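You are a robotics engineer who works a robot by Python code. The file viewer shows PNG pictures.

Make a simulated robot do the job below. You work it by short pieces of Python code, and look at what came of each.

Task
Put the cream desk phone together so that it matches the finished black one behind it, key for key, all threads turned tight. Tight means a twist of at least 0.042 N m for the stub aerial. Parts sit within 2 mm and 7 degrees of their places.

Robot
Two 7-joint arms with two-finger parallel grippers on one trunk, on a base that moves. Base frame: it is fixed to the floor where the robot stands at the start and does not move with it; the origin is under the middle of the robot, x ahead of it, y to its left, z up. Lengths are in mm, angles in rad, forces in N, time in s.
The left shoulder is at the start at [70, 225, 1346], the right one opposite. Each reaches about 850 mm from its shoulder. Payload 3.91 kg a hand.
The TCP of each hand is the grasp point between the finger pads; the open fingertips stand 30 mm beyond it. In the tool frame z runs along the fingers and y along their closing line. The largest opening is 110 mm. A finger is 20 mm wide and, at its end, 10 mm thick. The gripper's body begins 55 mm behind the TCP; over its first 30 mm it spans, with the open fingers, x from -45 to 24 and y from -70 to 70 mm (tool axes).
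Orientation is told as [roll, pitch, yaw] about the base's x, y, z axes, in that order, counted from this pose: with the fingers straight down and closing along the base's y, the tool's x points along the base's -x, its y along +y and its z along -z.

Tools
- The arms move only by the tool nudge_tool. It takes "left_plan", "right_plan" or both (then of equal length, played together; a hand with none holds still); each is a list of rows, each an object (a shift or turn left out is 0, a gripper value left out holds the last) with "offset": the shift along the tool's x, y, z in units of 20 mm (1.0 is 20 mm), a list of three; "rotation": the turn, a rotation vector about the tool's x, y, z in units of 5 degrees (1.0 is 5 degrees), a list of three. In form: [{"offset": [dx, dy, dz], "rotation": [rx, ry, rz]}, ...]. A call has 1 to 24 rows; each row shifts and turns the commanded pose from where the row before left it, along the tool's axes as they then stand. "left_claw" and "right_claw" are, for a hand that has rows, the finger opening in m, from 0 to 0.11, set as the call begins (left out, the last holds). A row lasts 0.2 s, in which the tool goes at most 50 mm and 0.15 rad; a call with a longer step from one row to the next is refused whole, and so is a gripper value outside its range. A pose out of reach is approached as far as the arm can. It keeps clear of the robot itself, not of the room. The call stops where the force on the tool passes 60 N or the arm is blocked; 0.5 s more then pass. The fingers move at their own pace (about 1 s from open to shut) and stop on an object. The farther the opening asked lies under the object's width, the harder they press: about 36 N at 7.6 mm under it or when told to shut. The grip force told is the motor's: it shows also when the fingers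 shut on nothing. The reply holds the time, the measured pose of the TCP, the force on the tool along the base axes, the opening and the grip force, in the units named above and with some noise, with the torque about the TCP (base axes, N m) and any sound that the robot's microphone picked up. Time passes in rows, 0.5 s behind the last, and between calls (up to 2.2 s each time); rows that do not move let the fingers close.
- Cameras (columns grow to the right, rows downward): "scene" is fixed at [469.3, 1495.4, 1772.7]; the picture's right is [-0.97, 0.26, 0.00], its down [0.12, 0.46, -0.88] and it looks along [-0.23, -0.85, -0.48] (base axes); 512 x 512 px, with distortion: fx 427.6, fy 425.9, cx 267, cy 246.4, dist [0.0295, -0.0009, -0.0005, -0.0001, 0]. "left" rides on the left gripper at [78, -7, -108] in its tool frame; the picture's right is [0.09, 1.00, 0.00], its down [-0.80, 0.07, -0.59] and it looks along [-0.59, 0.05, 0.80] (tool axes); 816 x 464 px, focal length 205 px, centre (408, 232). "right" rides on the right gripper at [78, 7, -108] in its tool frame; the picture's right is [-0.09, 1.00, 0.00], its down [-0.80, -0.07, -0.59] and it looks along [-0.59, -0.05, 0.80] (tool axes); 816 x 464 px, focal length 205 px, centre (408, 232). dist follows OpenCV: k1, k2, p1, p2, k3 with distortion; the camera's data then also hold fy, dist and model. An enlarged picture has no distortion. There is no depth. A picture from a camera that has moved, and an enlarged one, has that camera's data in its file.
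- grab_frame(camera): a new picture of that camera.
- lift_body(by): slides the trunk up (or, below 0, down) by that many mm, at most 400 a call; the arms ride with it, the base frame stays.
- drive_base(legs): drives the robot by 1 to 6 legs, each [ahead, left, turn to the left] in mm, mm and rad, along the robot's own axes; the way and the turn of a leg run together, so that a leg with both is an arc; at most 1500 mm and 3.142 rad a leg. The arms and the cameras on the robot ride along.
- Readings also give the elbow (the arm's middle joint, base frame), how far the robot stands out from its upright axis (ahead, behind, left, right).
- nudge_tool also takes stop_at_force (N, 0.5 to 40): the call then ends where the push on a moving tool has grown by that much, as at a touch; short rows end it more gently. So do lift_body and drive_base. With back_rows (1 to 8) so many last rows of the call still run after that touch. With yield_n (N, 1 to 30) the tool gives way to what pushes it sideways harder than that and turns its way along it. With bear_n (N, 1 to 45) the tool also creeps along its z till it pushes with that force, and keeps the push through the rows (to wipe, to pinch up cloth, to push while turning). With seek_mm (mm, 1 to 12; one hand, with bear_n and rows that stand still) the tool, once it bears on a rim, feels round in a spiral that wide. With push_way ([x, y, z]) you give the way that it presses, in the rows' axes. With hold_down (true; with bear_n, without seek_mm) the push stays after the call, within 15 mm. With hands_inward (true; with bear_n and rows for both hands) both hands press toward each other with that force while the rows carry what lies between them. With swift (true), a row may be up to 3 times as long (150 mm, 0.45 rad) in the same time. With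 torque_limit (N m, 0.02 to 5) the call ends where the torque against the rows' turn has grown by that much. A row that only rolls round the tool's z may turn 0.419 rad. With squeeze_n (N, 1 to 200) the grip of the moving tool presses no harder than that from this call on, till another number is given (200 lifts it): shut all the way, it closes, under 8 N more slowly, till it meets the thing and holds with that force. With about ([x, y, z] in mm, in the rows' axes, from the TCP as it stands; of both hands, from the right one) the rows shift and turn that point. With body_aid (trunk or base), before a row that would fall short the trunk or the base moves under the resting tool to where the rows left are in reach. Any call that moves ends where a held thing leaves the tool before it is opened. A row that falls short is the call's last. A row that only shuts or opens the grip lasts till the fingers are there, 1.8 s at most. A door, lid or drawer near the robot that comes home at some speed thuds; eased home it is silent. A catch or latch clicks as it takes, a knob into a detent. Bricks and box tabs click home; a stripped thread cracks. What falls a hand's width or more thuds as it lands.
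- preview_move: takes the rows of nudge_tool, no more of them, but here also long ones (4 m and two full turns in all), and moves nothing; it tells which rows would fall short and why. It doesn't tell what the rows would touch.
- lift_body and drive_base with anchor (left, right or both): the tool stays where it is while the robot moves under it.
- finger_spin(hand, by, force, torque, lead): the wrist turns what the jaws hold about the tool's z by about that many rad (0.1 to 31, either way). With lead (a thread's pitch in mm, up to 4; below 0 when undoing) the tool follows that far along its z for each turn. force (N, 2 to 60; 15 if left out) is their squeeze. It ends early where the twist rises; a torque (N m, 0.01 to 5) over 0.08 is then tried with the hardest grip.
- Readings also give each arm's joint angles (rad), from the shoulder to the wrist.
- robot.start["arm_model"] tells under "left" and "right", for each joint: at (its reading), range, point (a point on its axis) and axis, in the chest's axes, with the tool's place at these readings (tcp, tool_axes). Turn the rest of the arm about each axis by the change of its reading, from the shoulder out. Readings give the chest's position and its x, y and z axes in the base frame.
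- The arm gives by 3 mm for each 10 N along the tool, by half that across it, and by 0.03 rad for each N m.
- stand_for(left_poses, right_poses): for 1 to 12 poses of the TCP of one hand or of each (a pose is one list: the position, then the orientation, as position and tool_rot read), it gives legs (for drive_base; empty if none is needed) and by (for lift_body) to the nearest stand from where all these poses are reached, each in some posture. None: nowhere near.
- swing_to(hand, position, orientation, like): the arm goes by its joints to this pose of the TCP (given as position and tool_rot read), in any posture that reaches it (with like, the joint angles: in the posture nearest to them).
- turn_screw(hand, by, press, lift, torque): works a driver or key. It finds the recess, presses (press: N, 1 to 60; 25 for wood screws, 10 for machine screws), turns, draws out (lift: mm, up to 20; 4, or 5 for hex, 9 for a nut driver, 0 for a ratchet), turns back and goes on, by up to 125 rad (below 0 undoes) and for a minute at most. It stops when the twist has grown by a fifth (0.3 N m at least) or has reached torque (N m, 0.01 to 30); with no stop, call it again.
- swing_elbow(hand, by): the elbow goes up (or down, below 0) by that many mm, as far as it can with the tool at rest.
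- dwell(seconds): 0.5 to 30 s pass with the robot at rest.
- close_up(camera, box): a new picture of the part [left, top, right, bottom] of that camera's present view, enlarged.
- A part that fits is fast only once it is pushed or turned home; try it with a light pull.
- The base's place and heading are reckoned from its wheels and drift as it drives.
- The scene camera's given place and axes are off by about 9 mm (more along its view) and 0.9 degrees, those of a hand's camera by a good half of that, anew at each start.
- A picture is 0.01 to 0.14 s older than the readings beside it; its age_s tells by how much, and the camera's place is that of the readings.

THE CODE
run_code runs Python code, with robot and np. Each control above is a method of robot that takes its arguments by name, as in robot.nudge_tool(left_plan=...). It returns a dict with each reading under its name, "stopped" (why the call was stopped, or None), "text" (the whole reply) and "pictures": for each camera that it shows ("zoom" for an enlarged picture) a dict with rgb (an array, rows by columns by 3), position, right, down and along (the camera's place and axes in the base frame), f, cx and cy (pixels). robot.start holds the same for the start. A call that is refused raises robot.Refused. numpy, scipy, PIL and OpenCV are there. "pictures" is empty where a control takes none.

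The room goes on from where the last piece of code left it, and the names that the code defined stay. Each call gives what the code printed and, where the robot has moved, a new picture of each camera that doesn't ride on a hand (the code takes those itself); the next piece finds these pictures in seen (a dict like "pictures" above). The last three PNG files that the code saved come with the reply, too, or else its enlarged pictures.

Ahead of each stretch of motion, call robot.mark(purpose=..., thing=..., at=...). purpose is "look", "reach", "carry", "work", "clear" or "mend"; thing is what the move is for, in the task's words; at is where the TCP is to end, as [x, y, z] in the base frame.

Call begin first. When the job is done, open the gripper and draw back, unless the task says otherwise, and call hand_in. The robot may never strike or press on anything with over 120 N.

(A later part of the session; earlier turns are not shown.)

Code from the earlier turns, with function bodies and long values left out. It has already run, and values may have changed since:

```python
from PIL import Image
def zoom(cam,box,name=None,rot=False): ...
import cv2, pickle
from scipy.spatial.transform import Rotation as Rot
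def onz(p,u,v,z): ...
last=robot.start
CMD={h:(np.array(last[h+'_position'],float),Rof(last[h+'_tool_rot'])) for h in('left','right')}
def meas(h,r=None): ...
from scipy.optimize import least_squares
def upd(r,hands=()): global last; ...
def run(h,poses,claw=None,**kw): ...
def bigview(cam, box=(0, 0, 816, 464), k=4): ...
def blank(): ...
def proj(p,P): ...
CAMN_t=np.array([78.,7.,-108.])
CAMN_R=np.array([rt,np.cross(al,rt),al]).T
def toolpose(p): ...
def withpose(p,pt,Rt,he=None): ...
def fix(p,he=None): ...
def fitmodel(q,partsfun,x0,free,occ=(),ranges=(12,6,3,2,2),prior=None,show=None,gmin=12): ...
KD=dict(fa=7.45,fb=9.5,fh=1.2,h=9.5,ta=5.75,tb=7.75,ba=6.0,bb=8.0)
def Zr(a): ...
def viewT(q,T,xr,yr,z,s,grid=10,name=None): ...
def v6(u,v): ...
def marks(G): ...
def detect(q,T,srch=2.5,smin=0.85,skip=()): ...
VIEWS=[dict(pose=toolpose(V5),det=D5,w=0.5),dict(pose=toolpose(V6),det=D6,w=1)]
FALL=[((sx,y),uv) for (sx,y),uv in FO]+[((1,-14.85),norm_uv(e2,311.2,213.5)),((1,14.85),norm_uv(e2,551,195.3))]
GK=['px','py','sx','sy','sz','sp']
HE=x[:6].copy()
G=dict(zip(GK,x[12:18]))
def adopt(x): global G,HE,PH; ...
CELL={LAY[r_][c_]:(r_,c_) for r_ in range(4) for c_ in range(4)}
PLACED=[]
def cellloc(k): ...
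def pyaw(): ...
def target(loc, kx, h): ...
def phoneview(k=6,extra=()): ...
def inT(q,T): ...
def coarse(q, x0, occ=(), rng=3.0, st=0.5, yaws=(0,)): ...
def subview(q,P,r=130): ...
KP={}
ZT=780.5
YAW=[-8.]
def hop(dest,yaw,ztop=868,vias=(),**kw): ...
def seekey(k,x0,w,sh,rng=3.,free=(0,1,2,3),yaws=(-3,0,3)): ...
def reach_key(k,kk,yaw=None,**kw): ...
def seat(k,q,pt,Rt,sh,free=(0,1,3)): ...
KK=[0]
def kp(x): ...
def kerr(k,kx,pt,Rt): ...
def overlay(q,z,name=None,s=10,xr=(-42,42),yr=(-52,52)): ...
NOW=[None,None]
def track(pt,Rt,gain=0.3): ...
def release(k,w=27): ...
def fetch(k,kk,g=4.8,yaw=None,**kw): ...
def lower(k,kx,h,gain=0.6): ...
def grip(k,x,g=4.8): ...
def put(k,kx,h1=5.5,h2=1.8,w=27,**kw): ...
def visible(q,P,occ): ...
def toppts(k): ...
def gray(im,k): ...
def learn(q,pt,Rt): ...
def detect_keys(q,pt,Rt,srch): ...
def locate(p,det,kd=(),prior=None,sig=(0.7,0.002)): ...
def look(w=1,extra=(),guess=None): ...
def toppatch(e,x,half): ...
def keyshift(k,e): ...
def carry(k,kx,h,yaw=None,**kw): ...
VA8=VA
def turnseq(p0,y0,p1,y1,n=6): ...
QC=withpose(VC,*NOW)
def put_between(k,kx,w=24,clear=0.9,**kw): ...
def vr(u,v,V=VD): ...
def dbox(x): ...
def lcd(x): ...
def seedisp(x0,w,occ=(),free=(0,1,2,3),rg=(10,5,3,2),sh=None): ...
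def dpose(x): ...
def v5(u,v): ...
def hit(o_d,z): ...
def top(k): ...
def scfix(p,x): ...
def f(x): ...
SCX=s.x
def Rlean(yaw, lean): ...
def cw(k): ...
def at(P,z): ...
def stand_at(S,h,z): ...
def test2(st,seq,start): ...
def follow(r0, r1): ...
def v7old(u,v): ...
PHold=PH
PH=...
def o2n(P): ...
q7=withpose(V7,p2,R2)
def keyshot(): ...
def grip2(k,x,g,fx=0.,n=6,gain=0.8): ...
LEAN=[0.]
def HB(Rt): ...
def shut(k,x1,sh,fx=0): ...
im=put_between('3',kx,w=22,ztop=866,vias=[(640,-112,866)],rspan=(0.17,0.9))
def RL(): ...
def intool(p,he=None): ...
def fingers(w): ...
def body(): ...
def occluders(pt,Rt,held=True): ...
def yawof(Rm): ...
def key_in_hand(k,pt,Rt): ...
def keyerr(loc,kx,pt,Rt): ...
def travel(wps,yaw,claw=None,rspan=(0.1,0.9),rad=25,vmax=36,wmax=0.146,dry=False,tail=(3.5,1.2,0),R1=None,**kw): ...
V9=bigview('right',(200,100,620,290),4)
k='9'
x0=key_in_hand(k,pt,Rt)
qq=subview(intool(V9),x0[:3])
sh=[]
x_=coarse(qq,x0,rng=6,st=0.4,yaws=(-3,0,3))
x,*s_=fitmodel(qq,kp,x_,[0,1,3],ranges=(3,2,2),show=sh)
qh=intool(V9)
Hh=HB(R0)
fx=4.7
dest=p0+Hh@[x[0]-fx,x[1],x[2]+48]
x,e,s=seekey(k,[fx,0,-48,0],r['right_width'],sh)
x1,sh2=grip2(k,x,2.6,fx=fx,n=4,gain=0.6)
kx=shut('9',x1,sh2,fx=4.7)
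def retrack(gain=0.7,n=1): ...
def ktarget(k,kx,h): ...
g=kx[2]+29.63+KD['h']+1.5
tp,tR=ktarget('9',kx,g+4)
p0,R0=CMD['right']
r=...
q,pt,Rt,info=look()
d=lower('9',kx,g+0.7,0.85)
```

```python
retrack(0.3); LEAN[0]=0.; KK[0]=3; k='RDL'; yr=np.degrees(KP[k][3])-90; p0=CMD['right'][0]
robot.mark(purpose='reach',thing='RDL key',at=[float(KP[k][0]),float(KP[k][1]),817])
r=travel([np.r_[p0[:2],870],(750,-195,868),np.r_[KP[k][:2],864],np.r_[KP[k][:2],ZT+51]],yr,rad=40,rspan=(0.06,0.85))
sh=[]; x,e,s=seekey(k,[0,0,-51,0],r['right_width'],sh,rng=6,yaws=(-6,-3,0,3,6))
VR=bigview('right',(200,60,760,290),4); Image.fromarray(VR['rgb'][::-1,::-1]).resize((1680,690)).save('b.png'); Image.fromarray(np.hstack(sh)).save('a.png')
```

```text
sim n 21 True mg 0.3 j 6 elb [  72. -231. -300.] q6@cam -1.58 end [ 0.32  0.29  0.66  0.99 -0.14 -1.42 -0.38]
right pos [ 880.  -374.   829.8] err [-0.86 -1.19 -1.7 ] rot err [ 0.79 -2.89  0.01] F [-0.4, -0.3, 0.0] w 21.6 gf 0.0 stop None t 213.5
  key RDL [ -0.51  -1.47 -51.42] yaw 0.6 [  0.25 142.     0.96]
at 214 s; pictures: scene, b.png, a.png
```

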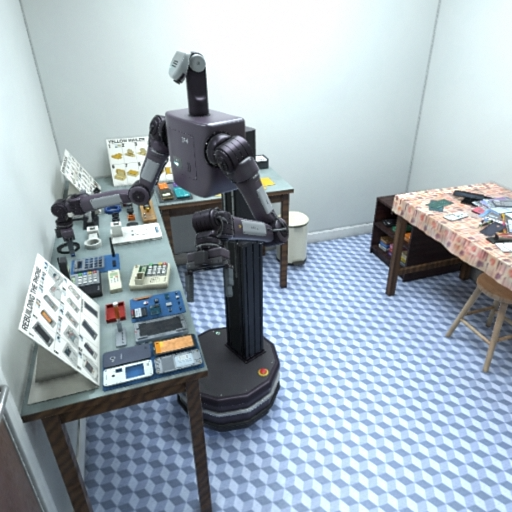

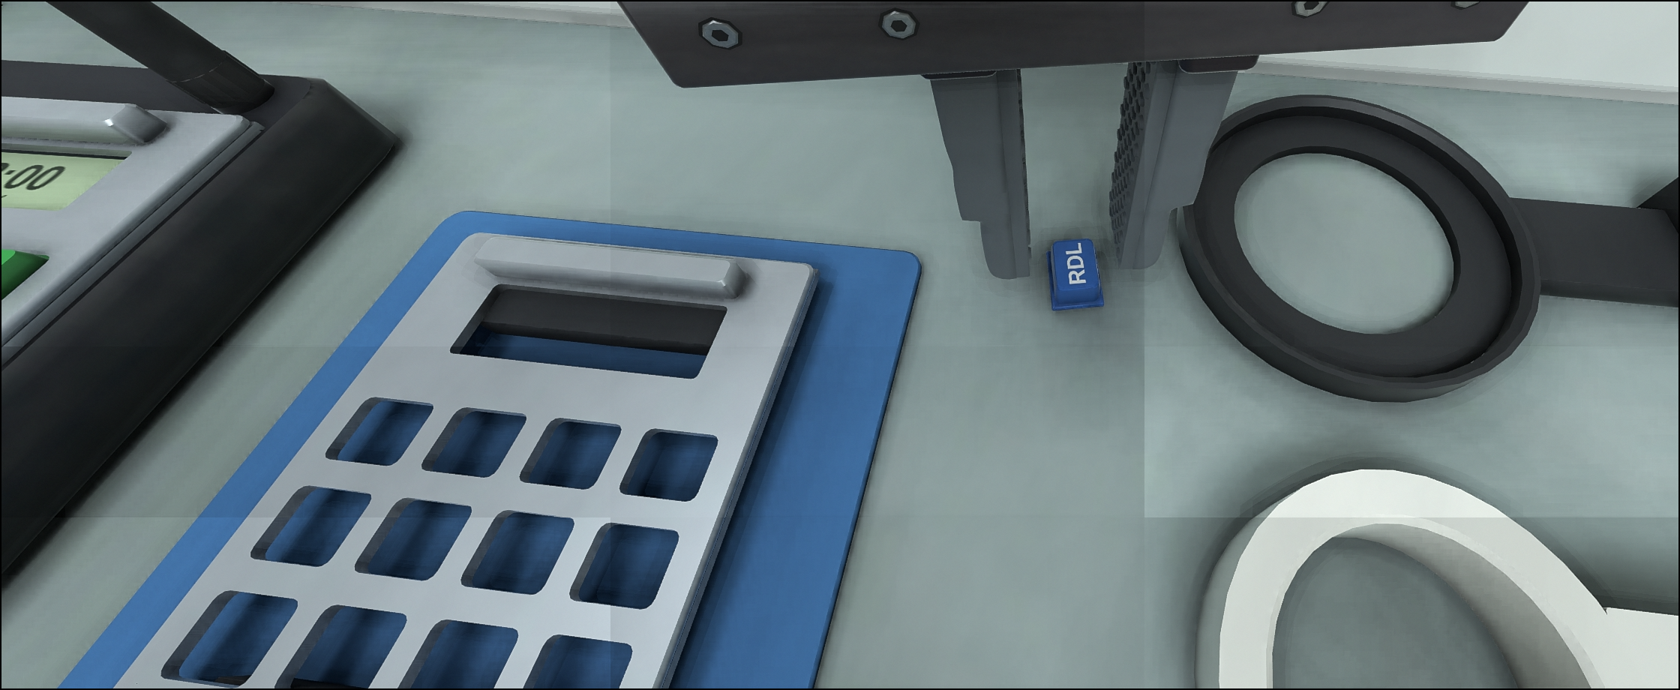

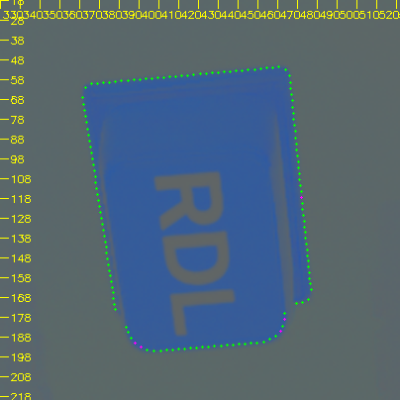

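```python
qh=intool(VR); gap=[onz(qh,*vr(u/0.75,v/0.75,VR),x[2]+8)-x[:3] for u,v in((1180,235),(1190,185),(1190,275))]; print(gap)
VP0=bigview('right',(400,0,816,290),4); VP0read=last
assert max(g_[1] for g_ in gap)<-23
x1,sh2=grip2(k,x,3.2,fx=0,n=4,gain=0.7); kx=shut(k,x1,sh2); Image.fromarray(np.hstack(sh2)).save('a.png')
retrack(0.4)
im=put_between('RDL',kx,w=22,ztop=868,vias=[(750,-195,868)],rspan=(0.12,0.9),rad=35); Image.fromarray(im).save('b.png')
```

```text
[array([  7.55, -31.73,   8.  ]), array([ 25.06, -38.54,   8.  ]), array([ -5.54, -31.85,   8.  ])]
right pos [ 880.8 -375.6  817.7] err [ 0.02 -1.71  1.19] rot err [ 0.79 -2.89  0.01] F [0.8, -0.1, -0.5] w 21.6 gf 0.1 stop None t 214.7
  key RDL [ -0.24  -0.28 -37.64] yaw 0.7 [  0.3 152.    0.9]
Traceback (most recent call last):
  File "code109", line 5, in <module>
    x1,sh2=grip2(k,x,3.2,fx=0,n=4,gain=0.7); kx=shut(k,x1,sh2); Image.fromarray(np.hstack(sh2)).save('a.png')
                                                ~~~~^^^^^^^^^^
  File "code102", line 13, in shut
    assert abs(x1[0]-fx)<2.5 and abs(x1[1])<1.8 and -37.6<x1[2]<-33.2, x1
           ^^^^^^^^^^^^^^^^^^^^^^^^^^^^^^^^^^^^^^^^^^^^^^^^^^^^^^^^^^
AssertionError: [ -0.24  -0.28 -37.64   0.01]
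at 215 s; pictures: scene, 1016_zoom.png, 1017_zoom.png, 1019_zoom.png
```

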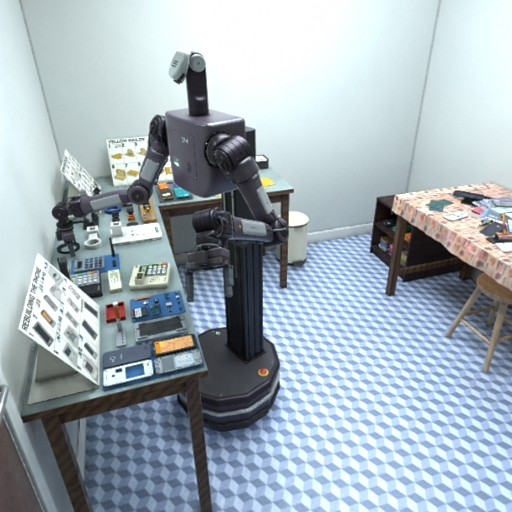

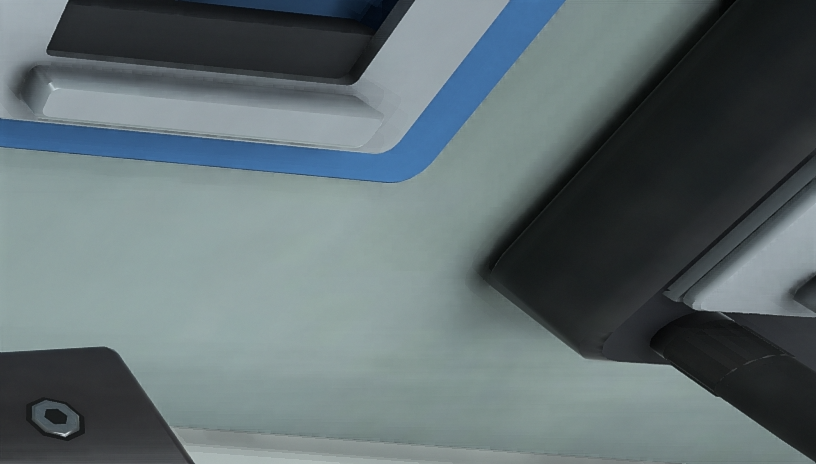

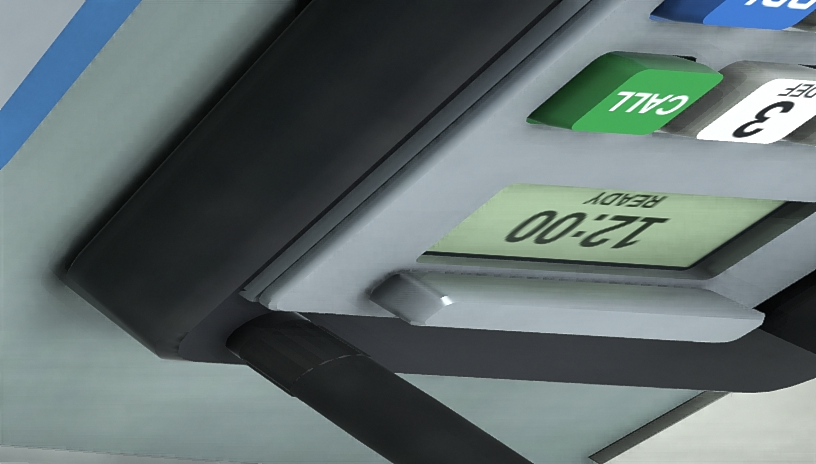

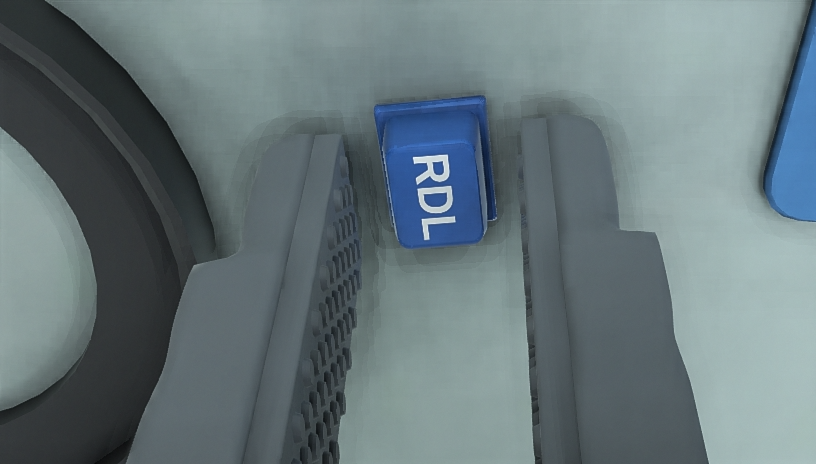

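```python
p0,R0=CMD['right']; r=run('right',[(p0-[0,0,1.3],R0)])
sh2=[]; x1,e,s=seekey(k,[0,0,-36.3,0],r['right_width'],sh2,rng=2.1)
print('by intensity',fitmodel(intool(e),kp,x1,[0,1,2,3],fingers(21.6),ranges=(2,2,1.5),gmin=8))
kx=shut(k,x1,sh2); Image.fromarray(np.hstack(sh2)).save('a.png')
retrack(0.4)
im=put_between('RDL',kx,w=22,ztop=868,vias=[(750,-195,868)],rspan=(0.12,0.9),rad=35); Image.fromarray(im).save('b.png')
```

```text
right pos [ 879.  -374.9  815.2] err [-1.78 -1.01 -0.01] rot err [ 0.79 -2.89  0.01] F [-0.5, -0.1, 0.7] w 21.6 gf 0.0 stop None t 215.4
  key RDL [  0.16  -0.32 -36.09] yaw 0.7 [  0.28 152.     0.91]
by intensity (array([ -0.05,  -0.4 , -35.69,   0.01]), 0.3126031674342248, 152, 0.8881578947368421)
right pos [ 878.8 -375.1  815.7] err [-1.98 -1.21  0.49] rot err [-0.52  1.93 -1.99] F [0.3, -0.5, -0.2] w 12.0 gf 10.7 stop None t 217.2
  held RDL [  0.46  -0.11 -36.09] match 0.99
  grip depth 3.5
  sim n 21 True mg 0.34 j 5 elb [  39. -227. -298.] q6@cam -1.62 end [-0.64  0.06 -0.4   2.08  1.07 -1.35  1.46]
right pos [ 515.  -139.6  852.6] err [-0.85 -1.56 -0.27] rot err [ 3.32 -5.48  1.33] F [0.3, -0.6, 0.1] w 12.0 gf 10.6 stop None t 222.3
  look [ 515.8  -137.47  852.86] yaw -97.4 {'n': (26, 13), 'rms': 2.0, 'd': [-0.5, 2.5, -0.9], 'sd': [0.09, 0.09, 0.19]} vs CMD [-0.06  0.56 -0.  ]
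  held RDL [  0.48  -0.1  -36.09] match 0.94
  off cell [-0.08  0.81  7.14] deg [ 0.41 -0.09  0.07]
right pos [ 516.1 -138.8  850.1] err [ 0.28 -0.45 -0.07] rot err [ 3.32 -5.48  0.98] F [0.4, 0.3, -0.1] w 12.0 gf 10.4 stop None t 223.0
  look [ 516.93 -138.12  849.65] yaw -97.4 {'n': (25, 12), 'rms': 1.9, 'd': [-0.2, 1.6, -0.2], 'sd': [0.1, 0.09, 0.2]} vs CMD [ 1.11  0.24 -0.52]
  off cell [1.08 0.32 3.92] deg [ 0.41 -0.01  0.05]
  fingertips over neighbours 0.4
Traceback (most recent call last):
  File "code110", line 7, in <module>
    im=put_between('RDL',kx,w=22,ztop=868,vias=[(750,-195,868)],rspan=(0.12,0.9),rad=35); Image.fromarray(im).save('b.png')
  File "code85", line 8, in put_between
    assert np.abs(d[:2]).max()<0.9 and 0.15<d[2]-g<2.2 and last['right_force'][2]<1.6
           ^^^^^^^^^^^^^^^^^^^^^^^^^^^^^^^^^^^^^^^^^^^^^^^^^^^^^^^^^^^^^^^^^^^^^^^^^^
AssertionError
at 223 s; pictures: scene, a.png
```

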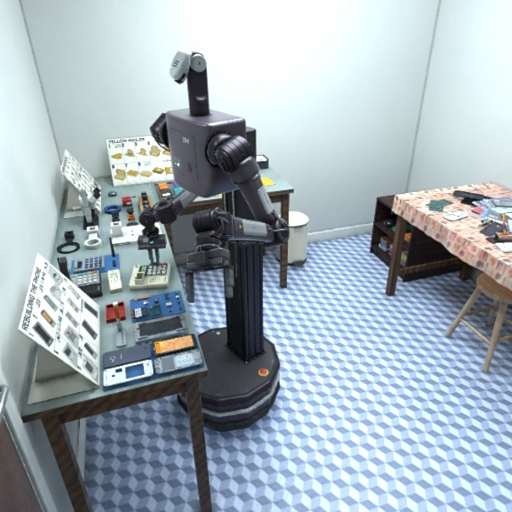

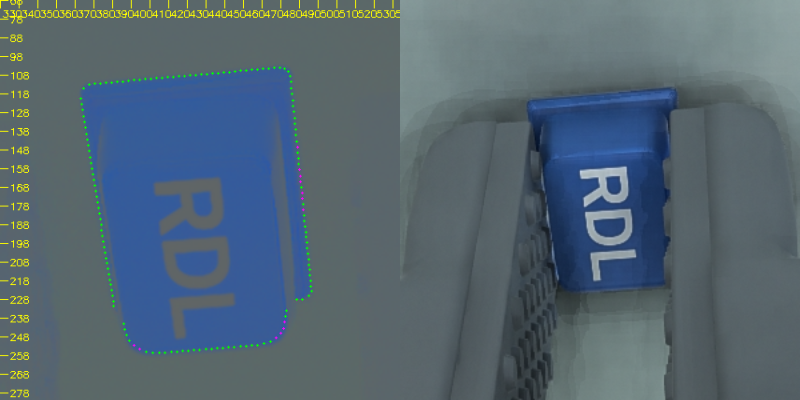

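```python
p0,R0=CMD['right']; r=run('right',[(p0+PH[0]@[-0.7,-0.2,0.3],R0)])
q,pt,Rt,info=look(); NOW[:]=[pt,Rt]; d,e=kerr('RDL',kx,pt,Rt)
assert np.abs(d[:2]).max()<0.9 and r['right_force'][2]<1.6
Image.fromarray(release('RDL',22)).save('b.png')
q,pt,Rt,info=look(extra=[[75,-40,0],[75,40,0]]); overlay(q,9.63,'a.png',8,(-42,75));
```

```text
right pos [ 516.  -138.8  850.1] err [ 0.9  -0.34 -0.37] rot err [ 3.32 -5.48  0.98] F [-0.6, 0.8, 0.7] w 12.0 gf 11.1 stop None t 223.2
  look [ 516.82 -138.02  849.62] yaw -97.4 {'n': (25, 12), 'rms': 2.0, 'd': [-0.2, 1.6, -0.2], 'sd': [0.1, 0.09, 0.2]} vs CMD [ 1.73  0.45 -0.85]
  off cell [0.99 0.4  3.89] deg [ 0.4  -0.05  0.07]
Traceback (most recent call last):
  File "code111", line 4, in <module>
    assert np.abs(d[:2]).max()<0.9 and r['right_force'][2]<1.6
           ^^^^^^^^^^^^^^^^^^^^^^^^^^^^^^^^^^^^^^^^^^^^^^^^^^^
AssertionError
at 223 s; pictures: scene, 1056_zoom.png, 1057_zoom.png, 1058_zoom.png
```

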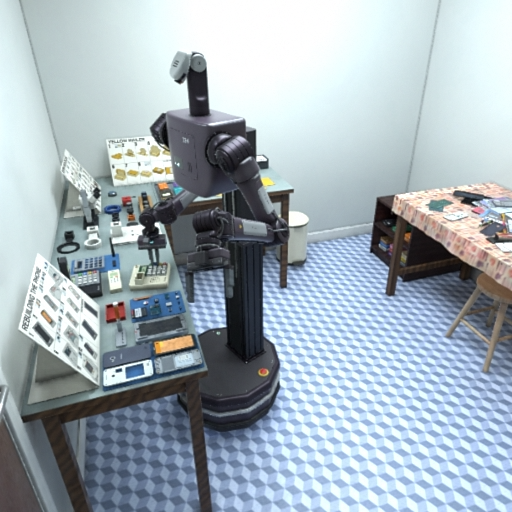

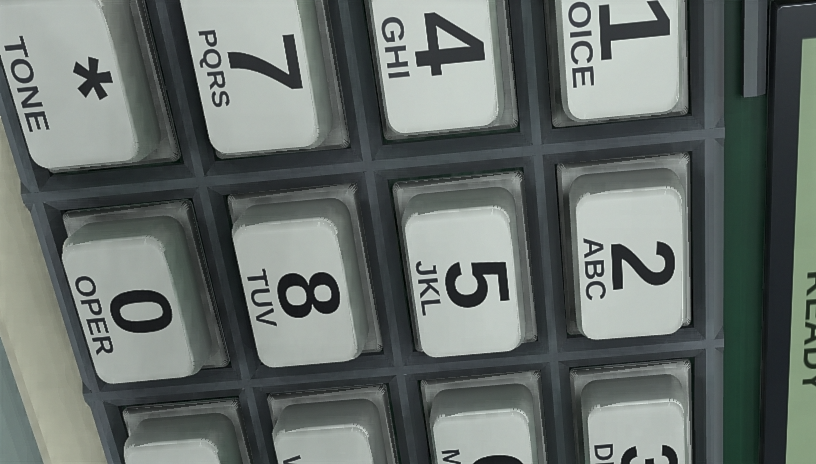

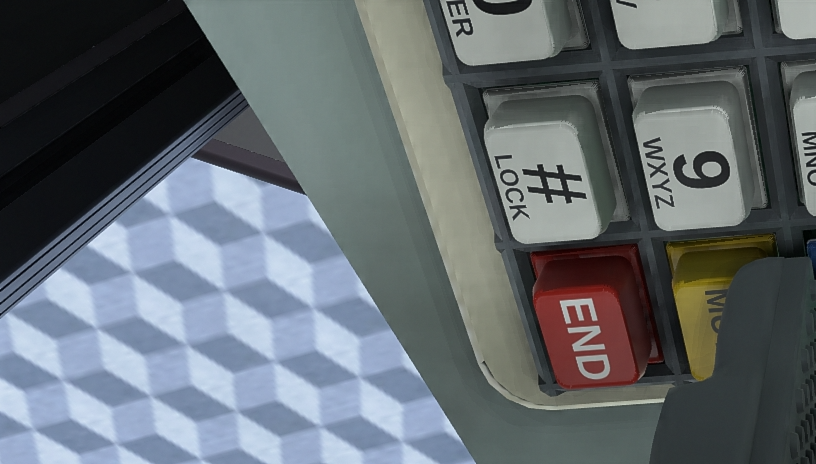

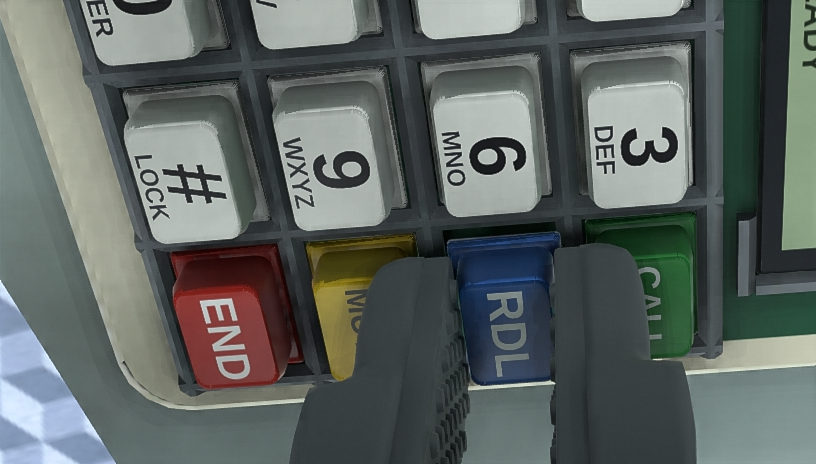

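```python
r=upd(robot.dwell(seconds=0.5))
q,pt,Rt,info=look(); NOW[:]=[pt,Rt]; d,e=kerr('RDL',kx,pt,Rt); blank()
assert np.abs(d[:2]).max()<0.9 and r['right_force'][2]<1.6
Image.fromarray(release('RDL',22)).save('b.png')
q,pt,Rt,info=look(extra=[[75,-40,0],[75,40,0]]); overlay(q,9.63,'a.png',8,(-42,75));
```

```text
look [ 516.76 -137.96  849.63] yaw -97.4 {'n': (25, 12), 'rms': 2.0, 'd': [-0.3, 1.6, -0.2], 'sd': [0.11, 0.09, 0.2]} vs CMD [ 1.66  0.51 -0.85]
  off cell [0.91 0.46 3.9 ] deg [ 0.42 -0.03  0.06]
Traceback (most recent call last):
  File "code112", line 4, in <module>
    assert np.abs(d[:2]).max()<0.9 and r['right_force'][2]<1.6
           ^^^^^^^^^^^^^^^^^^^^^^^^^^^^^^^^^^^^^^^^^^^^^^^^^^^
AssertionError
at 224 s; pictures: scene, a.png
```

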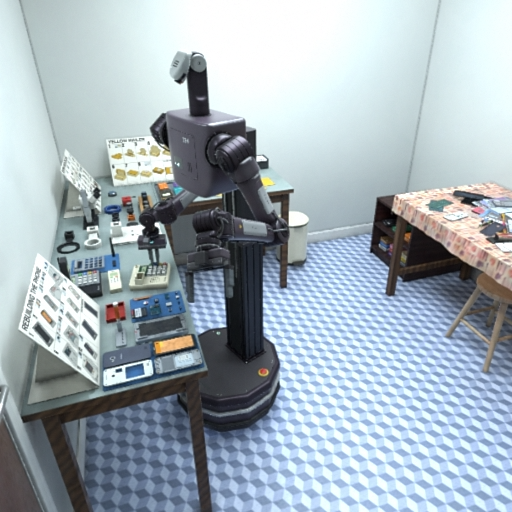

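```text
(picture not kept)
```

```python
Image.fromarray(release('RDL',22)).save('b.png')
q,pt,Rt,info=look(extra=[[75,-40,0],[75,40,0]]); overlay(q,9.63,'a.png',8,(-42,75));
```

```text
right pos [ 515.1 -141.3  850.8] err [ 0.   -2.84  0.33] rot err [ 1.34 -5.22  0.99] F [0.4, 0.2, 0.4] w 21.8 gf 0.1 stop None t 224.5
  look [ 515.02 -143.76  850.78] yaw -97.5 {'n': (17, 0), 'rms': 1.6, 'd': [-0.8, -2.4, 0.9], 'sd': [0.14, 0.09, 0.26]} vs CMD [-0.08 -5.3   0.31]
  look [ 515.02 -143.76  850.78] yaw -97.5 {'n': (17, 0), 'rms': 1.6, 'd': [-0.8, -2.4, 0.9], 'sd': [0.14, 0.09, 0.27]} vs CMD [-0.05 -3.71  0.22]
at 225 s; pictures: scene, b.png, a.png
```

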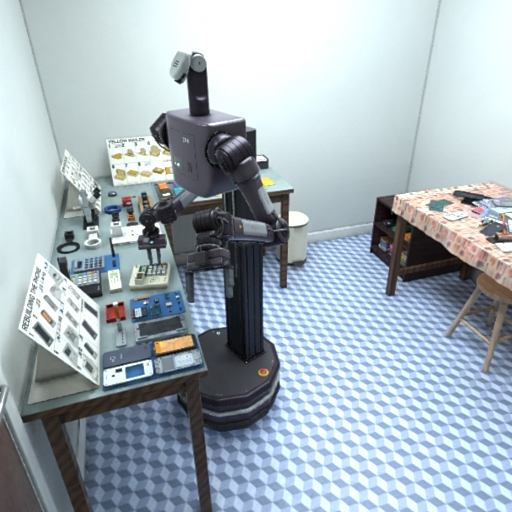

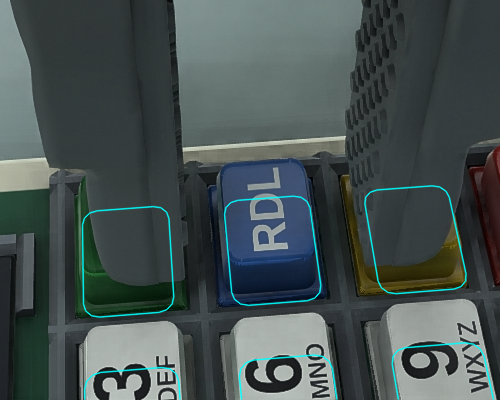

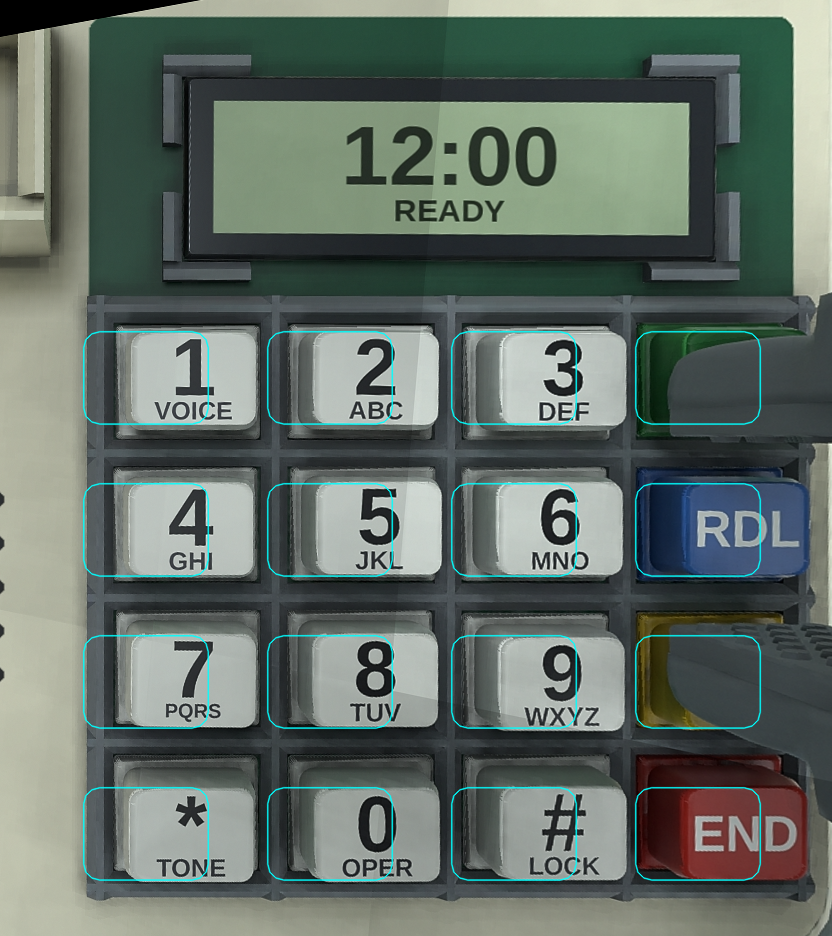

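```python
CMD['right']=(CMD['right'][0]+[0,1.6,0],CMD['right'][1]); del VIEWS[-2:]
def localize(V,guess=None,dots=True):
    skip=[('d',)+CELL[k] for k in PLACED]; pt,Rt=guess or toolpose(V)
    kd=detect_keys(withpose(V,pt,Rt),pt,Rt,5)
    if len(kd)>=3: pt,Rt,info=locate(V,[],kd,sig=(2,0.002))
    q=withpose(V,pt,Rt); det=detect(q,PH,skip=skip,srch=2.0)
    pt,Rt,info=locate(V,det,kd,sig=(1.5,0.002))
    q=withpose(V,pt,Rt); det=[d for d in detect(q,PH,srch=1.0,skip=skip) if np.abs(d[3]).max()<0.6]; kd=detect_keys(q,pt,Rt,1)
    pt,Rt,info=locate(V,det,kd,sig=(1.5,0.002)); return pt,Rt,info,det,kd
def look(w=1,extra=(),guess=None):
    V=phoneview(extra=list(extra)+[[45,-50,10],[45,50,10],[-42,-52,10],[-42,50,10]])
    pt,Rt,info,det,kd=localize(V,guess); print('  look',pt,'yaw %.1f'%yawof(Rt),info,'vs CMD',pt-CMD['right'][0],'tilt vs given',Rot.from_matrix(Rt@toolpose(V)[1].T).as_rotvec()*1000)
    assert sum(info['n'])>=3
    VIEWS.append(dict(pose=toolpose(V),det=det,kd=kd,w=w)); q=withpose(V,pt,Rt)
    if info['sd'][2]<0.25: learn(q,pt,Rt)
    return q,pt,Rt,info
q,pt,Rt,info=look(extra=[[75,-40,0],[75,40,0]]); overlay(q,9.63,'a.png',8,(-42,75)); QK=q
for a in VIEWS[-1]['kd']: print(a[2],a[3][:2],end='; ')
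print(len(VIEWS),[len(v['det']) for v in VIEWS[-14:]])
```

```text
look [ 516.   -138.18  849.95] yaw -97.4 {'n': (24, 12), 'rms': 2.0, 'd': [0.2, 3.1, 0.1], 'sd': [0.14, 0.11, 0.24]} vs CMD [ 0.92  0.27 -0.62] tilt vs given [6.49 3.61 1.23]
6 [0.41 0.03]; 2 [-0.14 -0.34]; # [-0.08 -0.25]; 7 [-0.04 -0.3 ]; 8 [-0.04 -0.24]; 1 [-0.29 -0.21]; 4 [ 0.39 -0.1 ]; * [-0.52  0.17]; 5 [-0.14 -0.03]; 0 [ 0.16 -0.1 ]; 3 [-0.1  -0.04]; 9 [-0.05  0.01]; 60 [3, 2, 46, 46, 46, 46, 45, 44, 42, 26, 25, 25, 25, 24]
at 225 s; pictures: a.png
```

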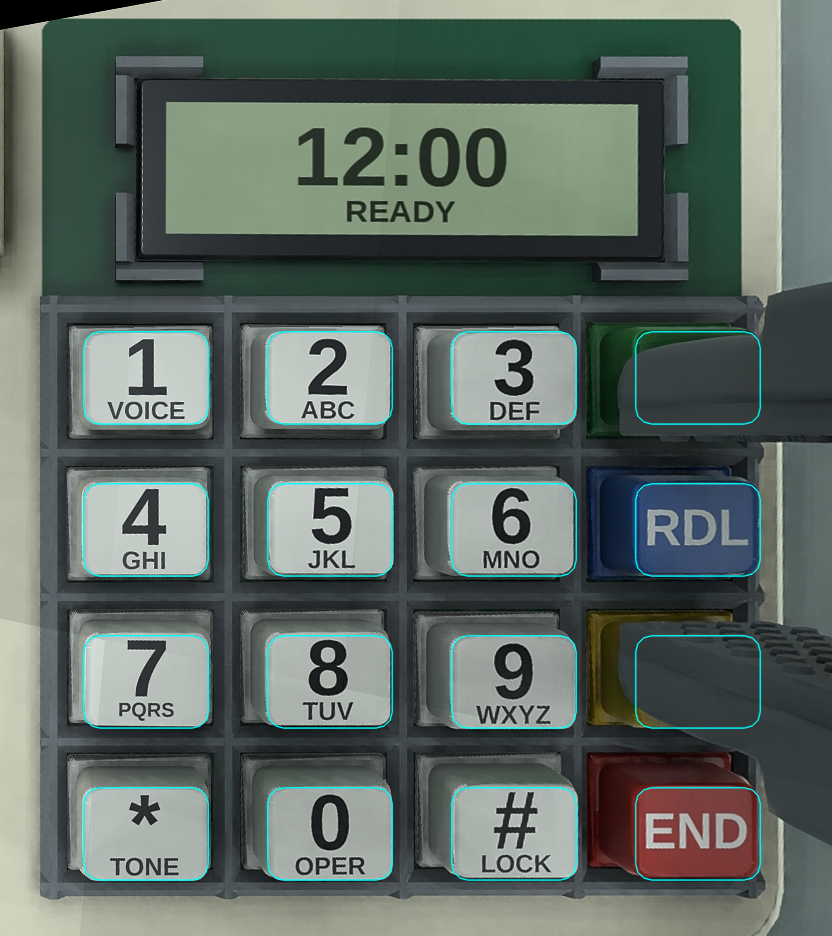

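```python
iF=len(VIEWS)-12
def bundle2(groups,fixf=False):
    allv=[(gi,v) for gi,g_ in enumerate(groups) for v in g_]; n=len(allv); ng=len(groups); o=15+6*ng
    def f(x):
        he=x[:6]; out=[]; fs=1+x[14]
        Rc=CAMN_R@Rot.from_rotvec(he[3:6]).as_matrix(); t=CAMN_t+he[:3]
        for (sx,y),uv in FALL:
            d=Rc.T@(np.array([sx*x[6],y+np.sign(y)*x[7],30])-t); out+=list((fs*d[:2]/d[2]-uv)*1229/0.4)
        out+=list(he[3:]/0.008)+[(x[7]-0.6)/0.15,(x[9]-22.41)/0.01,x[14]/(1e-6 if fixf else 0.02)]
        M,_=marks(dict(zip(GK,x[8:14]))); Ws=[]
        for gi in range(ng):
            ph=x[15+6*gi:21+6*gi]; Ws.append(M@Rot.from_euler('xyz',ph[3:]).as_matrix().T+ph[:3]); out+=list(ph[3:5]/0.004)
        for i,(gi,v) in enumerate(allv):
            dd=x[o+6*i:o+6*i+6]; pt=v['pose'][0]+dd[:3]; Rt=Rot.from_rotvec(dd[3:]).as_matrix()@v['pose'][1]
            d=(Ws[gi][[a[0] for a in v['det']]]-(pt+Rt@t))@(Rt@Rc)
            out+=list(((fs*d[:,:2]/d[:,2:]-np.array([a[1] for a in v['det']]))*1229/0.4*v['w']).ravel())
            out+=list(dd[:3]/0.8)+list(dd[3:]/0.002)
        return np.array(out)
    x0=np.r_[HE,9.6,0.6,[G[k] for k in GK],0,PHold[1],0,0,np.radians(-7.72),PH[1],0,0,np.radians(pyaw()),np.zeros(6*n)]
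    s=least_squares(f,x0,loss='soft_l1',x_scale='jac',max_nfev=25); sd=np.sqrt(np.diag(np.linalg.pinv(s.jac.T@s.jac))); x=s.x
    print('HE',x[:3],x[3:6]*1000,'sd',sd[:3],sd[3:6]*1000,'finger',x[6:8],'f',x[14]*1000,sd[14]*1000,'G',x[8:14],'cost',s.cost)
    for gi in range(ng): ph=x[15+6*gi:21+6*gi]; print('  PH',ph[:3],ph[3:5]*1000,np.degrees(ph[5]))
    return x,x[o:].reshape(-1,6)
gN=[v for v in VIEWS[:iF] if len(v['det'])>=15]; gN=gN[:2]+gN[2::3]; gF=[VIEWS[iF+i] for i in (0,2,4,6,7,9,11)]; print(len(gN),len(gF))
xa,da=bundle2([gN,gF],True); xb,db=bundle2([gN,gF])
print(np.c_[[yawof(v['pose'][1]) for v in gN+gF],db*[1,1,1,1000,1000,1000]]); blank()
```

```text
14 7
HE [ 4.33  4.79 -4.2 ] [-0.67 -3.12 -3.34] sd [0.19 0.18 0.23] [1.01 1.   0.66] finger [9.7  0.66] f -9.714413567834107e-06 0.0010000702836915625 G [18.42 22.38  0.44 76.82 -0.01  5.83] cost 562.6300156825081
  PH [ 512.41 -106.03  809.63] [-0.14 -0.87] -7.708977251783882
  PH [ 511.56 -102.58  809.51] [ 1.21 -4.19] -7.509916489609608
HE [ 4.31  4.78 -4.16] [-0.71 -3.16 -3.29] sd [0.22 0.18 0.24] [1.06 1.03 0.68] finger [9.7  0.67] f -0.4046286523301134 1.026075713458089 G [18.42 22.37  0.44 76.84 -0.02  5.84] cost 724.6221018745774
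  PH [ 512.42 -106.04  809.64] [-0.57 -1.05] -7.717516816362218
  PH [ 511.58 -102.57  809.54] [ 0.07 -3.48] -7.491391426103344
[[ 53.89  -0.     0.11   0.02   0.01  -0.01  -0.02]
 [ -8.09  -1.13   0.5   -0.34   1.02   0.5    1.49]
 [ -8.1    0.06   0.26   0.08   0.77  -0.35   0.29]
 [-14.4   -0.15  -0.29  -0.52  -1.26   0.03   0.91]
 [ -7.49  -0.04  -0.72  -0.23  -1.62   0.11  -1.37]
 [ -7.4   -0.71  -0.3    0.31  -1.03   5.23  -0.24]
 [ -8.19  -0.2    0.37   0.33   4.84   3.15   1.31]
 [ 81.23  -0.2   -1.    -0.3   -0.86   3.59  -0.81]
 [ 82.23   0.12   0.4    0.98   0.52  -1.2    0.8 ]
 [ -7.53  -0.02  -0.22  -0.07  -0.92   0.21   0.01]
 [172.13   0.22  -0.39  -0.09  -2.09  -0.07   0.69]
 [ -7.82   0.25  -1.9   -0.03  -0.83   0.41  -0.51]
 [ -7.89  -0.49   0.24  -0.28   2.3    4.6    1.99]
 [172.53   1.03  -0.15  -0.18  -0.41  -8.28  -3.63]
 [-97.33  -0.     1.84   0.43   2.48  -2.32  -1.08]
 [-97.32  -0.78   2.36   0.61   2.23   0.63   0.37]
 [-97.5    0.95   1.24  -0.76  -3.18  -0.48  -0.47]
 [-97.54   0.19   1.09  -0.65   7.79  -3.99  -0.43]
 [-97.46  -0.49   2.33  -0.37   0.53   0.09   1.14]
 [-97.44  -0.35   1.47   0.27   1.5    0.27   0.58]
 [-97.48  -0.28   3.16   0.56   0.08  -0.7   -0.56]]
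at 225 s; pictures: a.png
```

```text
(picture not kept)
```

```python
PH=(PH[0],PH[1]+[0,-1.2,0]); CMD['right']=(CMD['right'][0]+[0.5,-1.1,-0.3],CMD['right'][1])
qp=fix(VP0); print(qp['position'])
qa=fix(VA8); Mo=PH[0]@PHold[0].T
qa_n=dict(qa,position=o2n(qa['position']),right=Mo@qa['right'],down=Mo@qa['down'],along=Mo@qa['along'])
PL=(Zr(np.radians(4.2)),np.array([780.,-265,797.]))
a=viewT(qp,PL,(-55,90),(-58,58),0,6,10); b=viewT(qa_n,PL,(-55,90),(-58,58),0,6,10)
Image.fromarray(np.hstack([a,b])).save('a.png')
```

```text
[ 798.41 -384.61  941.63]
at 225 s; pictures: a.png
```

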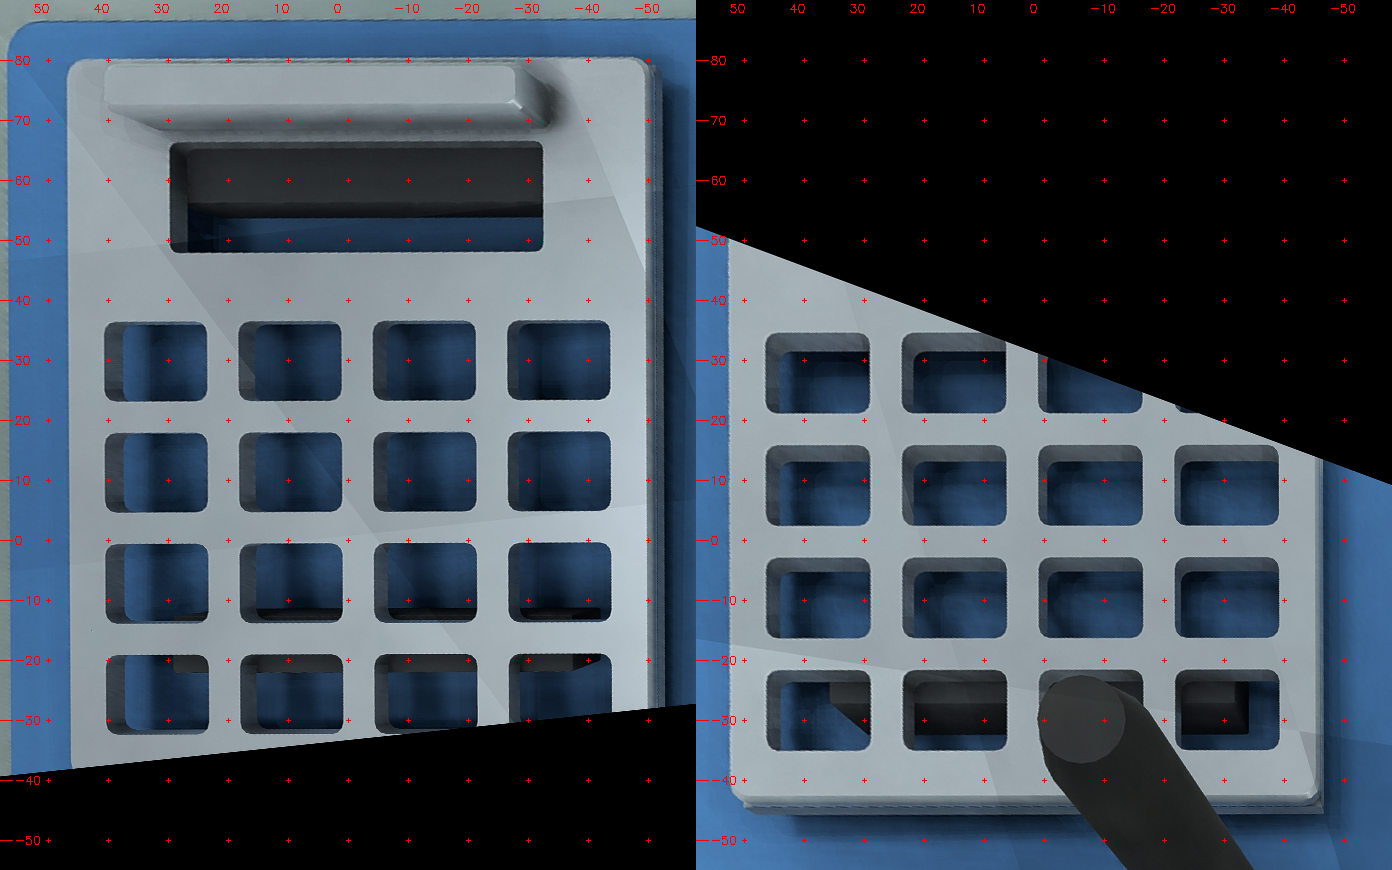

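```python
kb={k:onz(q7,*v7old(*uv),819.3) for k,uv in (('*',(1152,506)),('7',(1223,516)),('4',(1290,526)),('1',(1362,536)))}; print(kb)
d=kb['1']-kb['*']; by=np.arctan2(d[1],d[0]); print(np.degrees(by),np.linalg.norm(d))
BK=(Zr(by),np.mean(list(kb.values()),0)-Zr(by)@[-0.68,33.8,9.63]); print(BK[1],'aerial',BK[0]@[89.5,-36,0]+BK[1])
im=VP0['rgb'].copy()
for z in (0,3,10,20,30,40):
    u,v=proj(qp,BK[0]@[89.5,-36,z]+BK[1]); cv2.circle(im,(int(u),int(v)),5,(255,0,0),-1)
Image.fromarray(im[::-1,::-1][:700,:1100]).save('a.png')
s=scfix(zoom('scene',[52,248,102,298]),SCX); im=s['rgb'].copy()
for z in (90,100,110):
    P=PHold[0]@PH[0].T@(BK[0]@[89.5,-36,z]+BK[1]-PH[1])+PHold[1]; u,v=proj(s,P); cv2.circle(im,(int(u),int(v)),3,(255,0,0),-1)
Image.fromarray(im).save('b.png')
```

```text
{'*': array([752.58, -69.19, 819.3 ]), '7': array([772.24, -66.93, 819.3 ]), '4': array([790.42, -64.96, 819.3 ]), '1': array([809.61, -62.72, 819.3 ])}
6.4794107043917775 57.39511166035867
[785.7  -99.46 809.67] aerial [ 878.69 -125.13  809.67]
at 225 s; pictures: a.png, b.png
```

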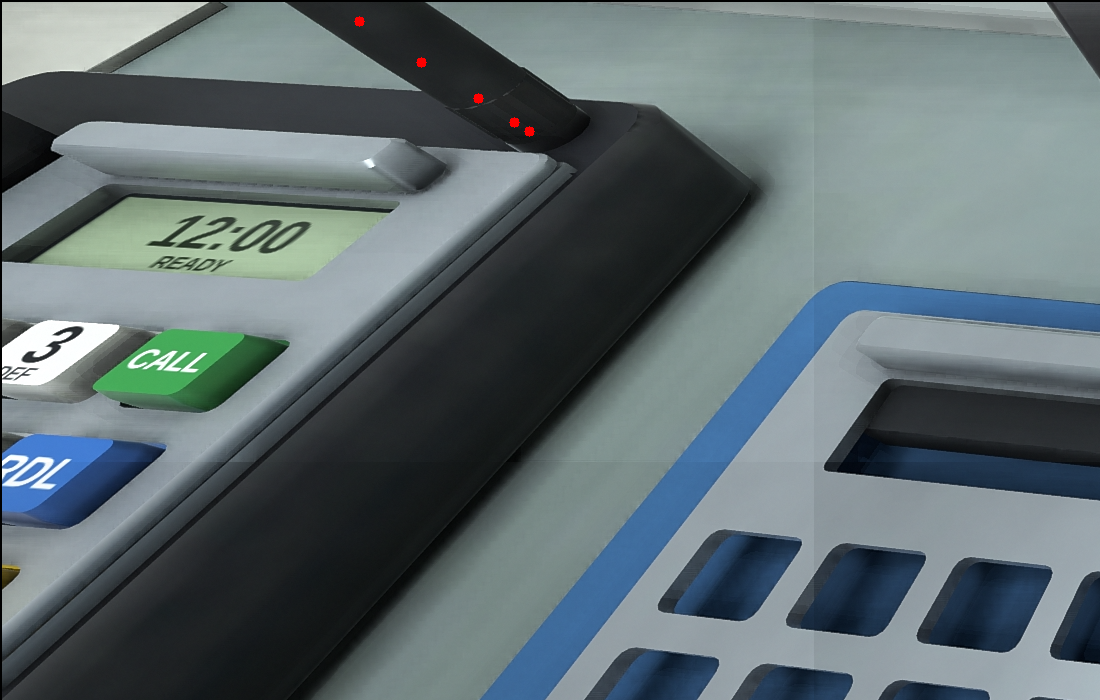

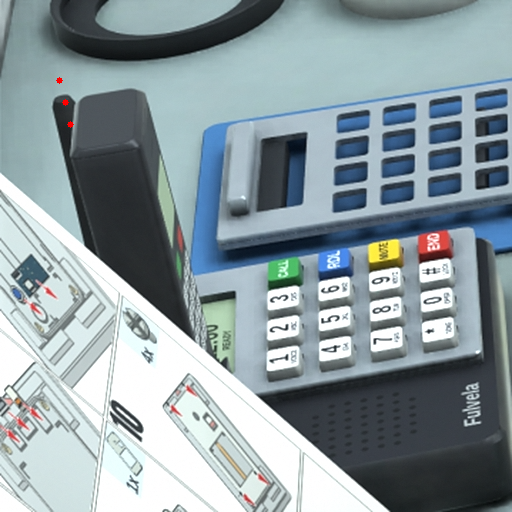

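```python
g=robot.grab_frame(camera='scene')['pictures']['scene']
print(g.keys())
# where is the work in the scene picture
print(proj(g,[[550,-100,810],[780,-265,797],[685,-100,805],[785,-99,815]]))
Image.fromarray(q7['rgb'][::-1,::-1]).save('a.png'); print(q7['rgb'].shape, q7['position'])
Image.fromarray(QC['rgb'][::-1,::-1]).save('b.png'); print(QC['rgb'].shape, QC['position'])
Image.fromarray(QK['rgb'][::-1,::-1]).save('c.png'); print(QK['rgb'].shape, QK['position'])
```

```text
dict_keys(['position', 'right', 'down', 'along', 'f', 'cx', 'cy', 'fy', 'dist', 'model', 'age_s', 'rgb'])
[[150.73 273.47]
 [ 96.66 263.84]
 [117.35 278.97]
 [ 91.24 280.49]]
(1500, 4080, 3) [ 691.97  -88.6  1000.16]
(1350, 2100, 3) [606.93 -97.57 958.34]
(1392, 1470, 3) [538.25 -58.64 962.49]
at 225 s; pictures: c.png
```

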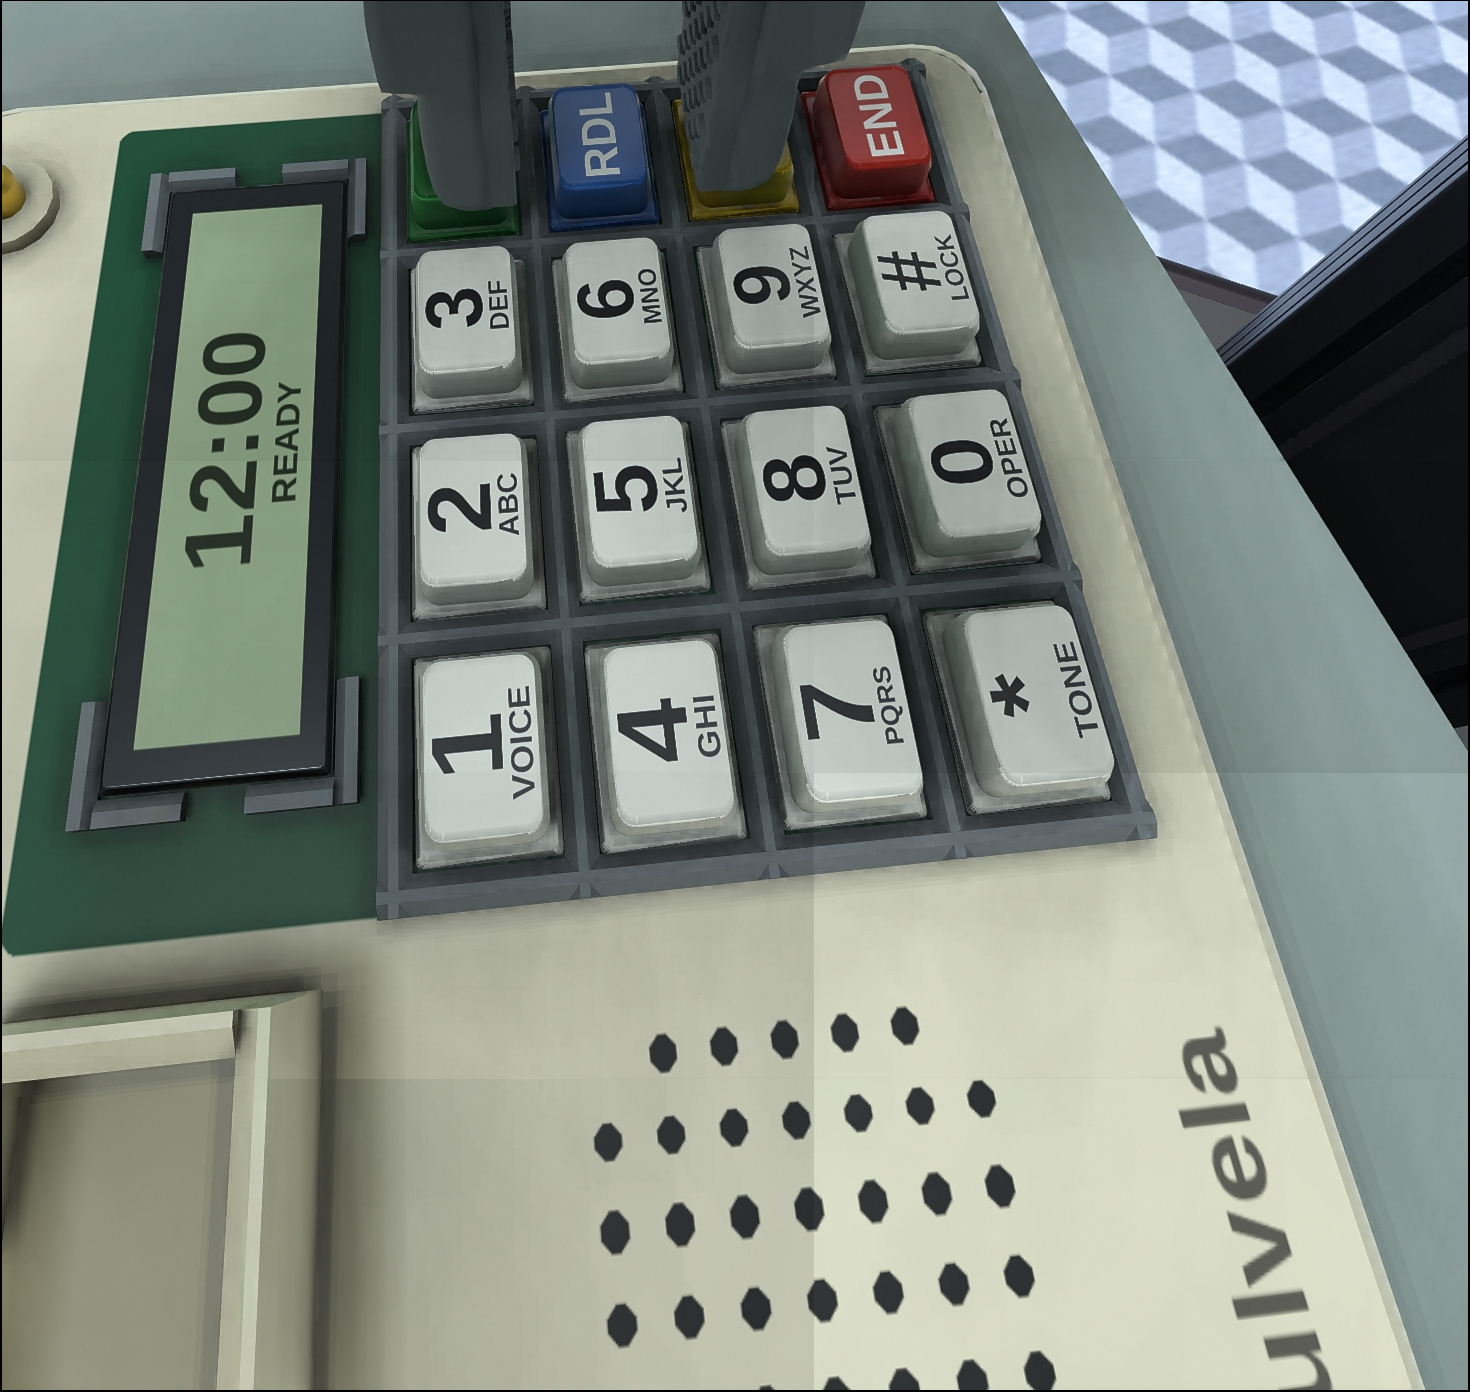

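```python
def sv(im,name,w=1500):
    im=np.ascontiguousarray(im); k=min(1,w/max(im.shape[:2]))
    Image.fromarray(cv2.resize(im,None,fx=k,fy=k,interpolation=cv2.INTER_AREA)).save(name)
sv(q7['rgb'][::-1,::-1],'a.png',1700); sv(QC['rgb'][::-1,::-1],'b.png',1200)
z=zoom('scene',[40,215,200,335]); sv(z['rgb'],'c.png')
```

```text
at 225 s; pictures: a.png, b.png, c.png
```

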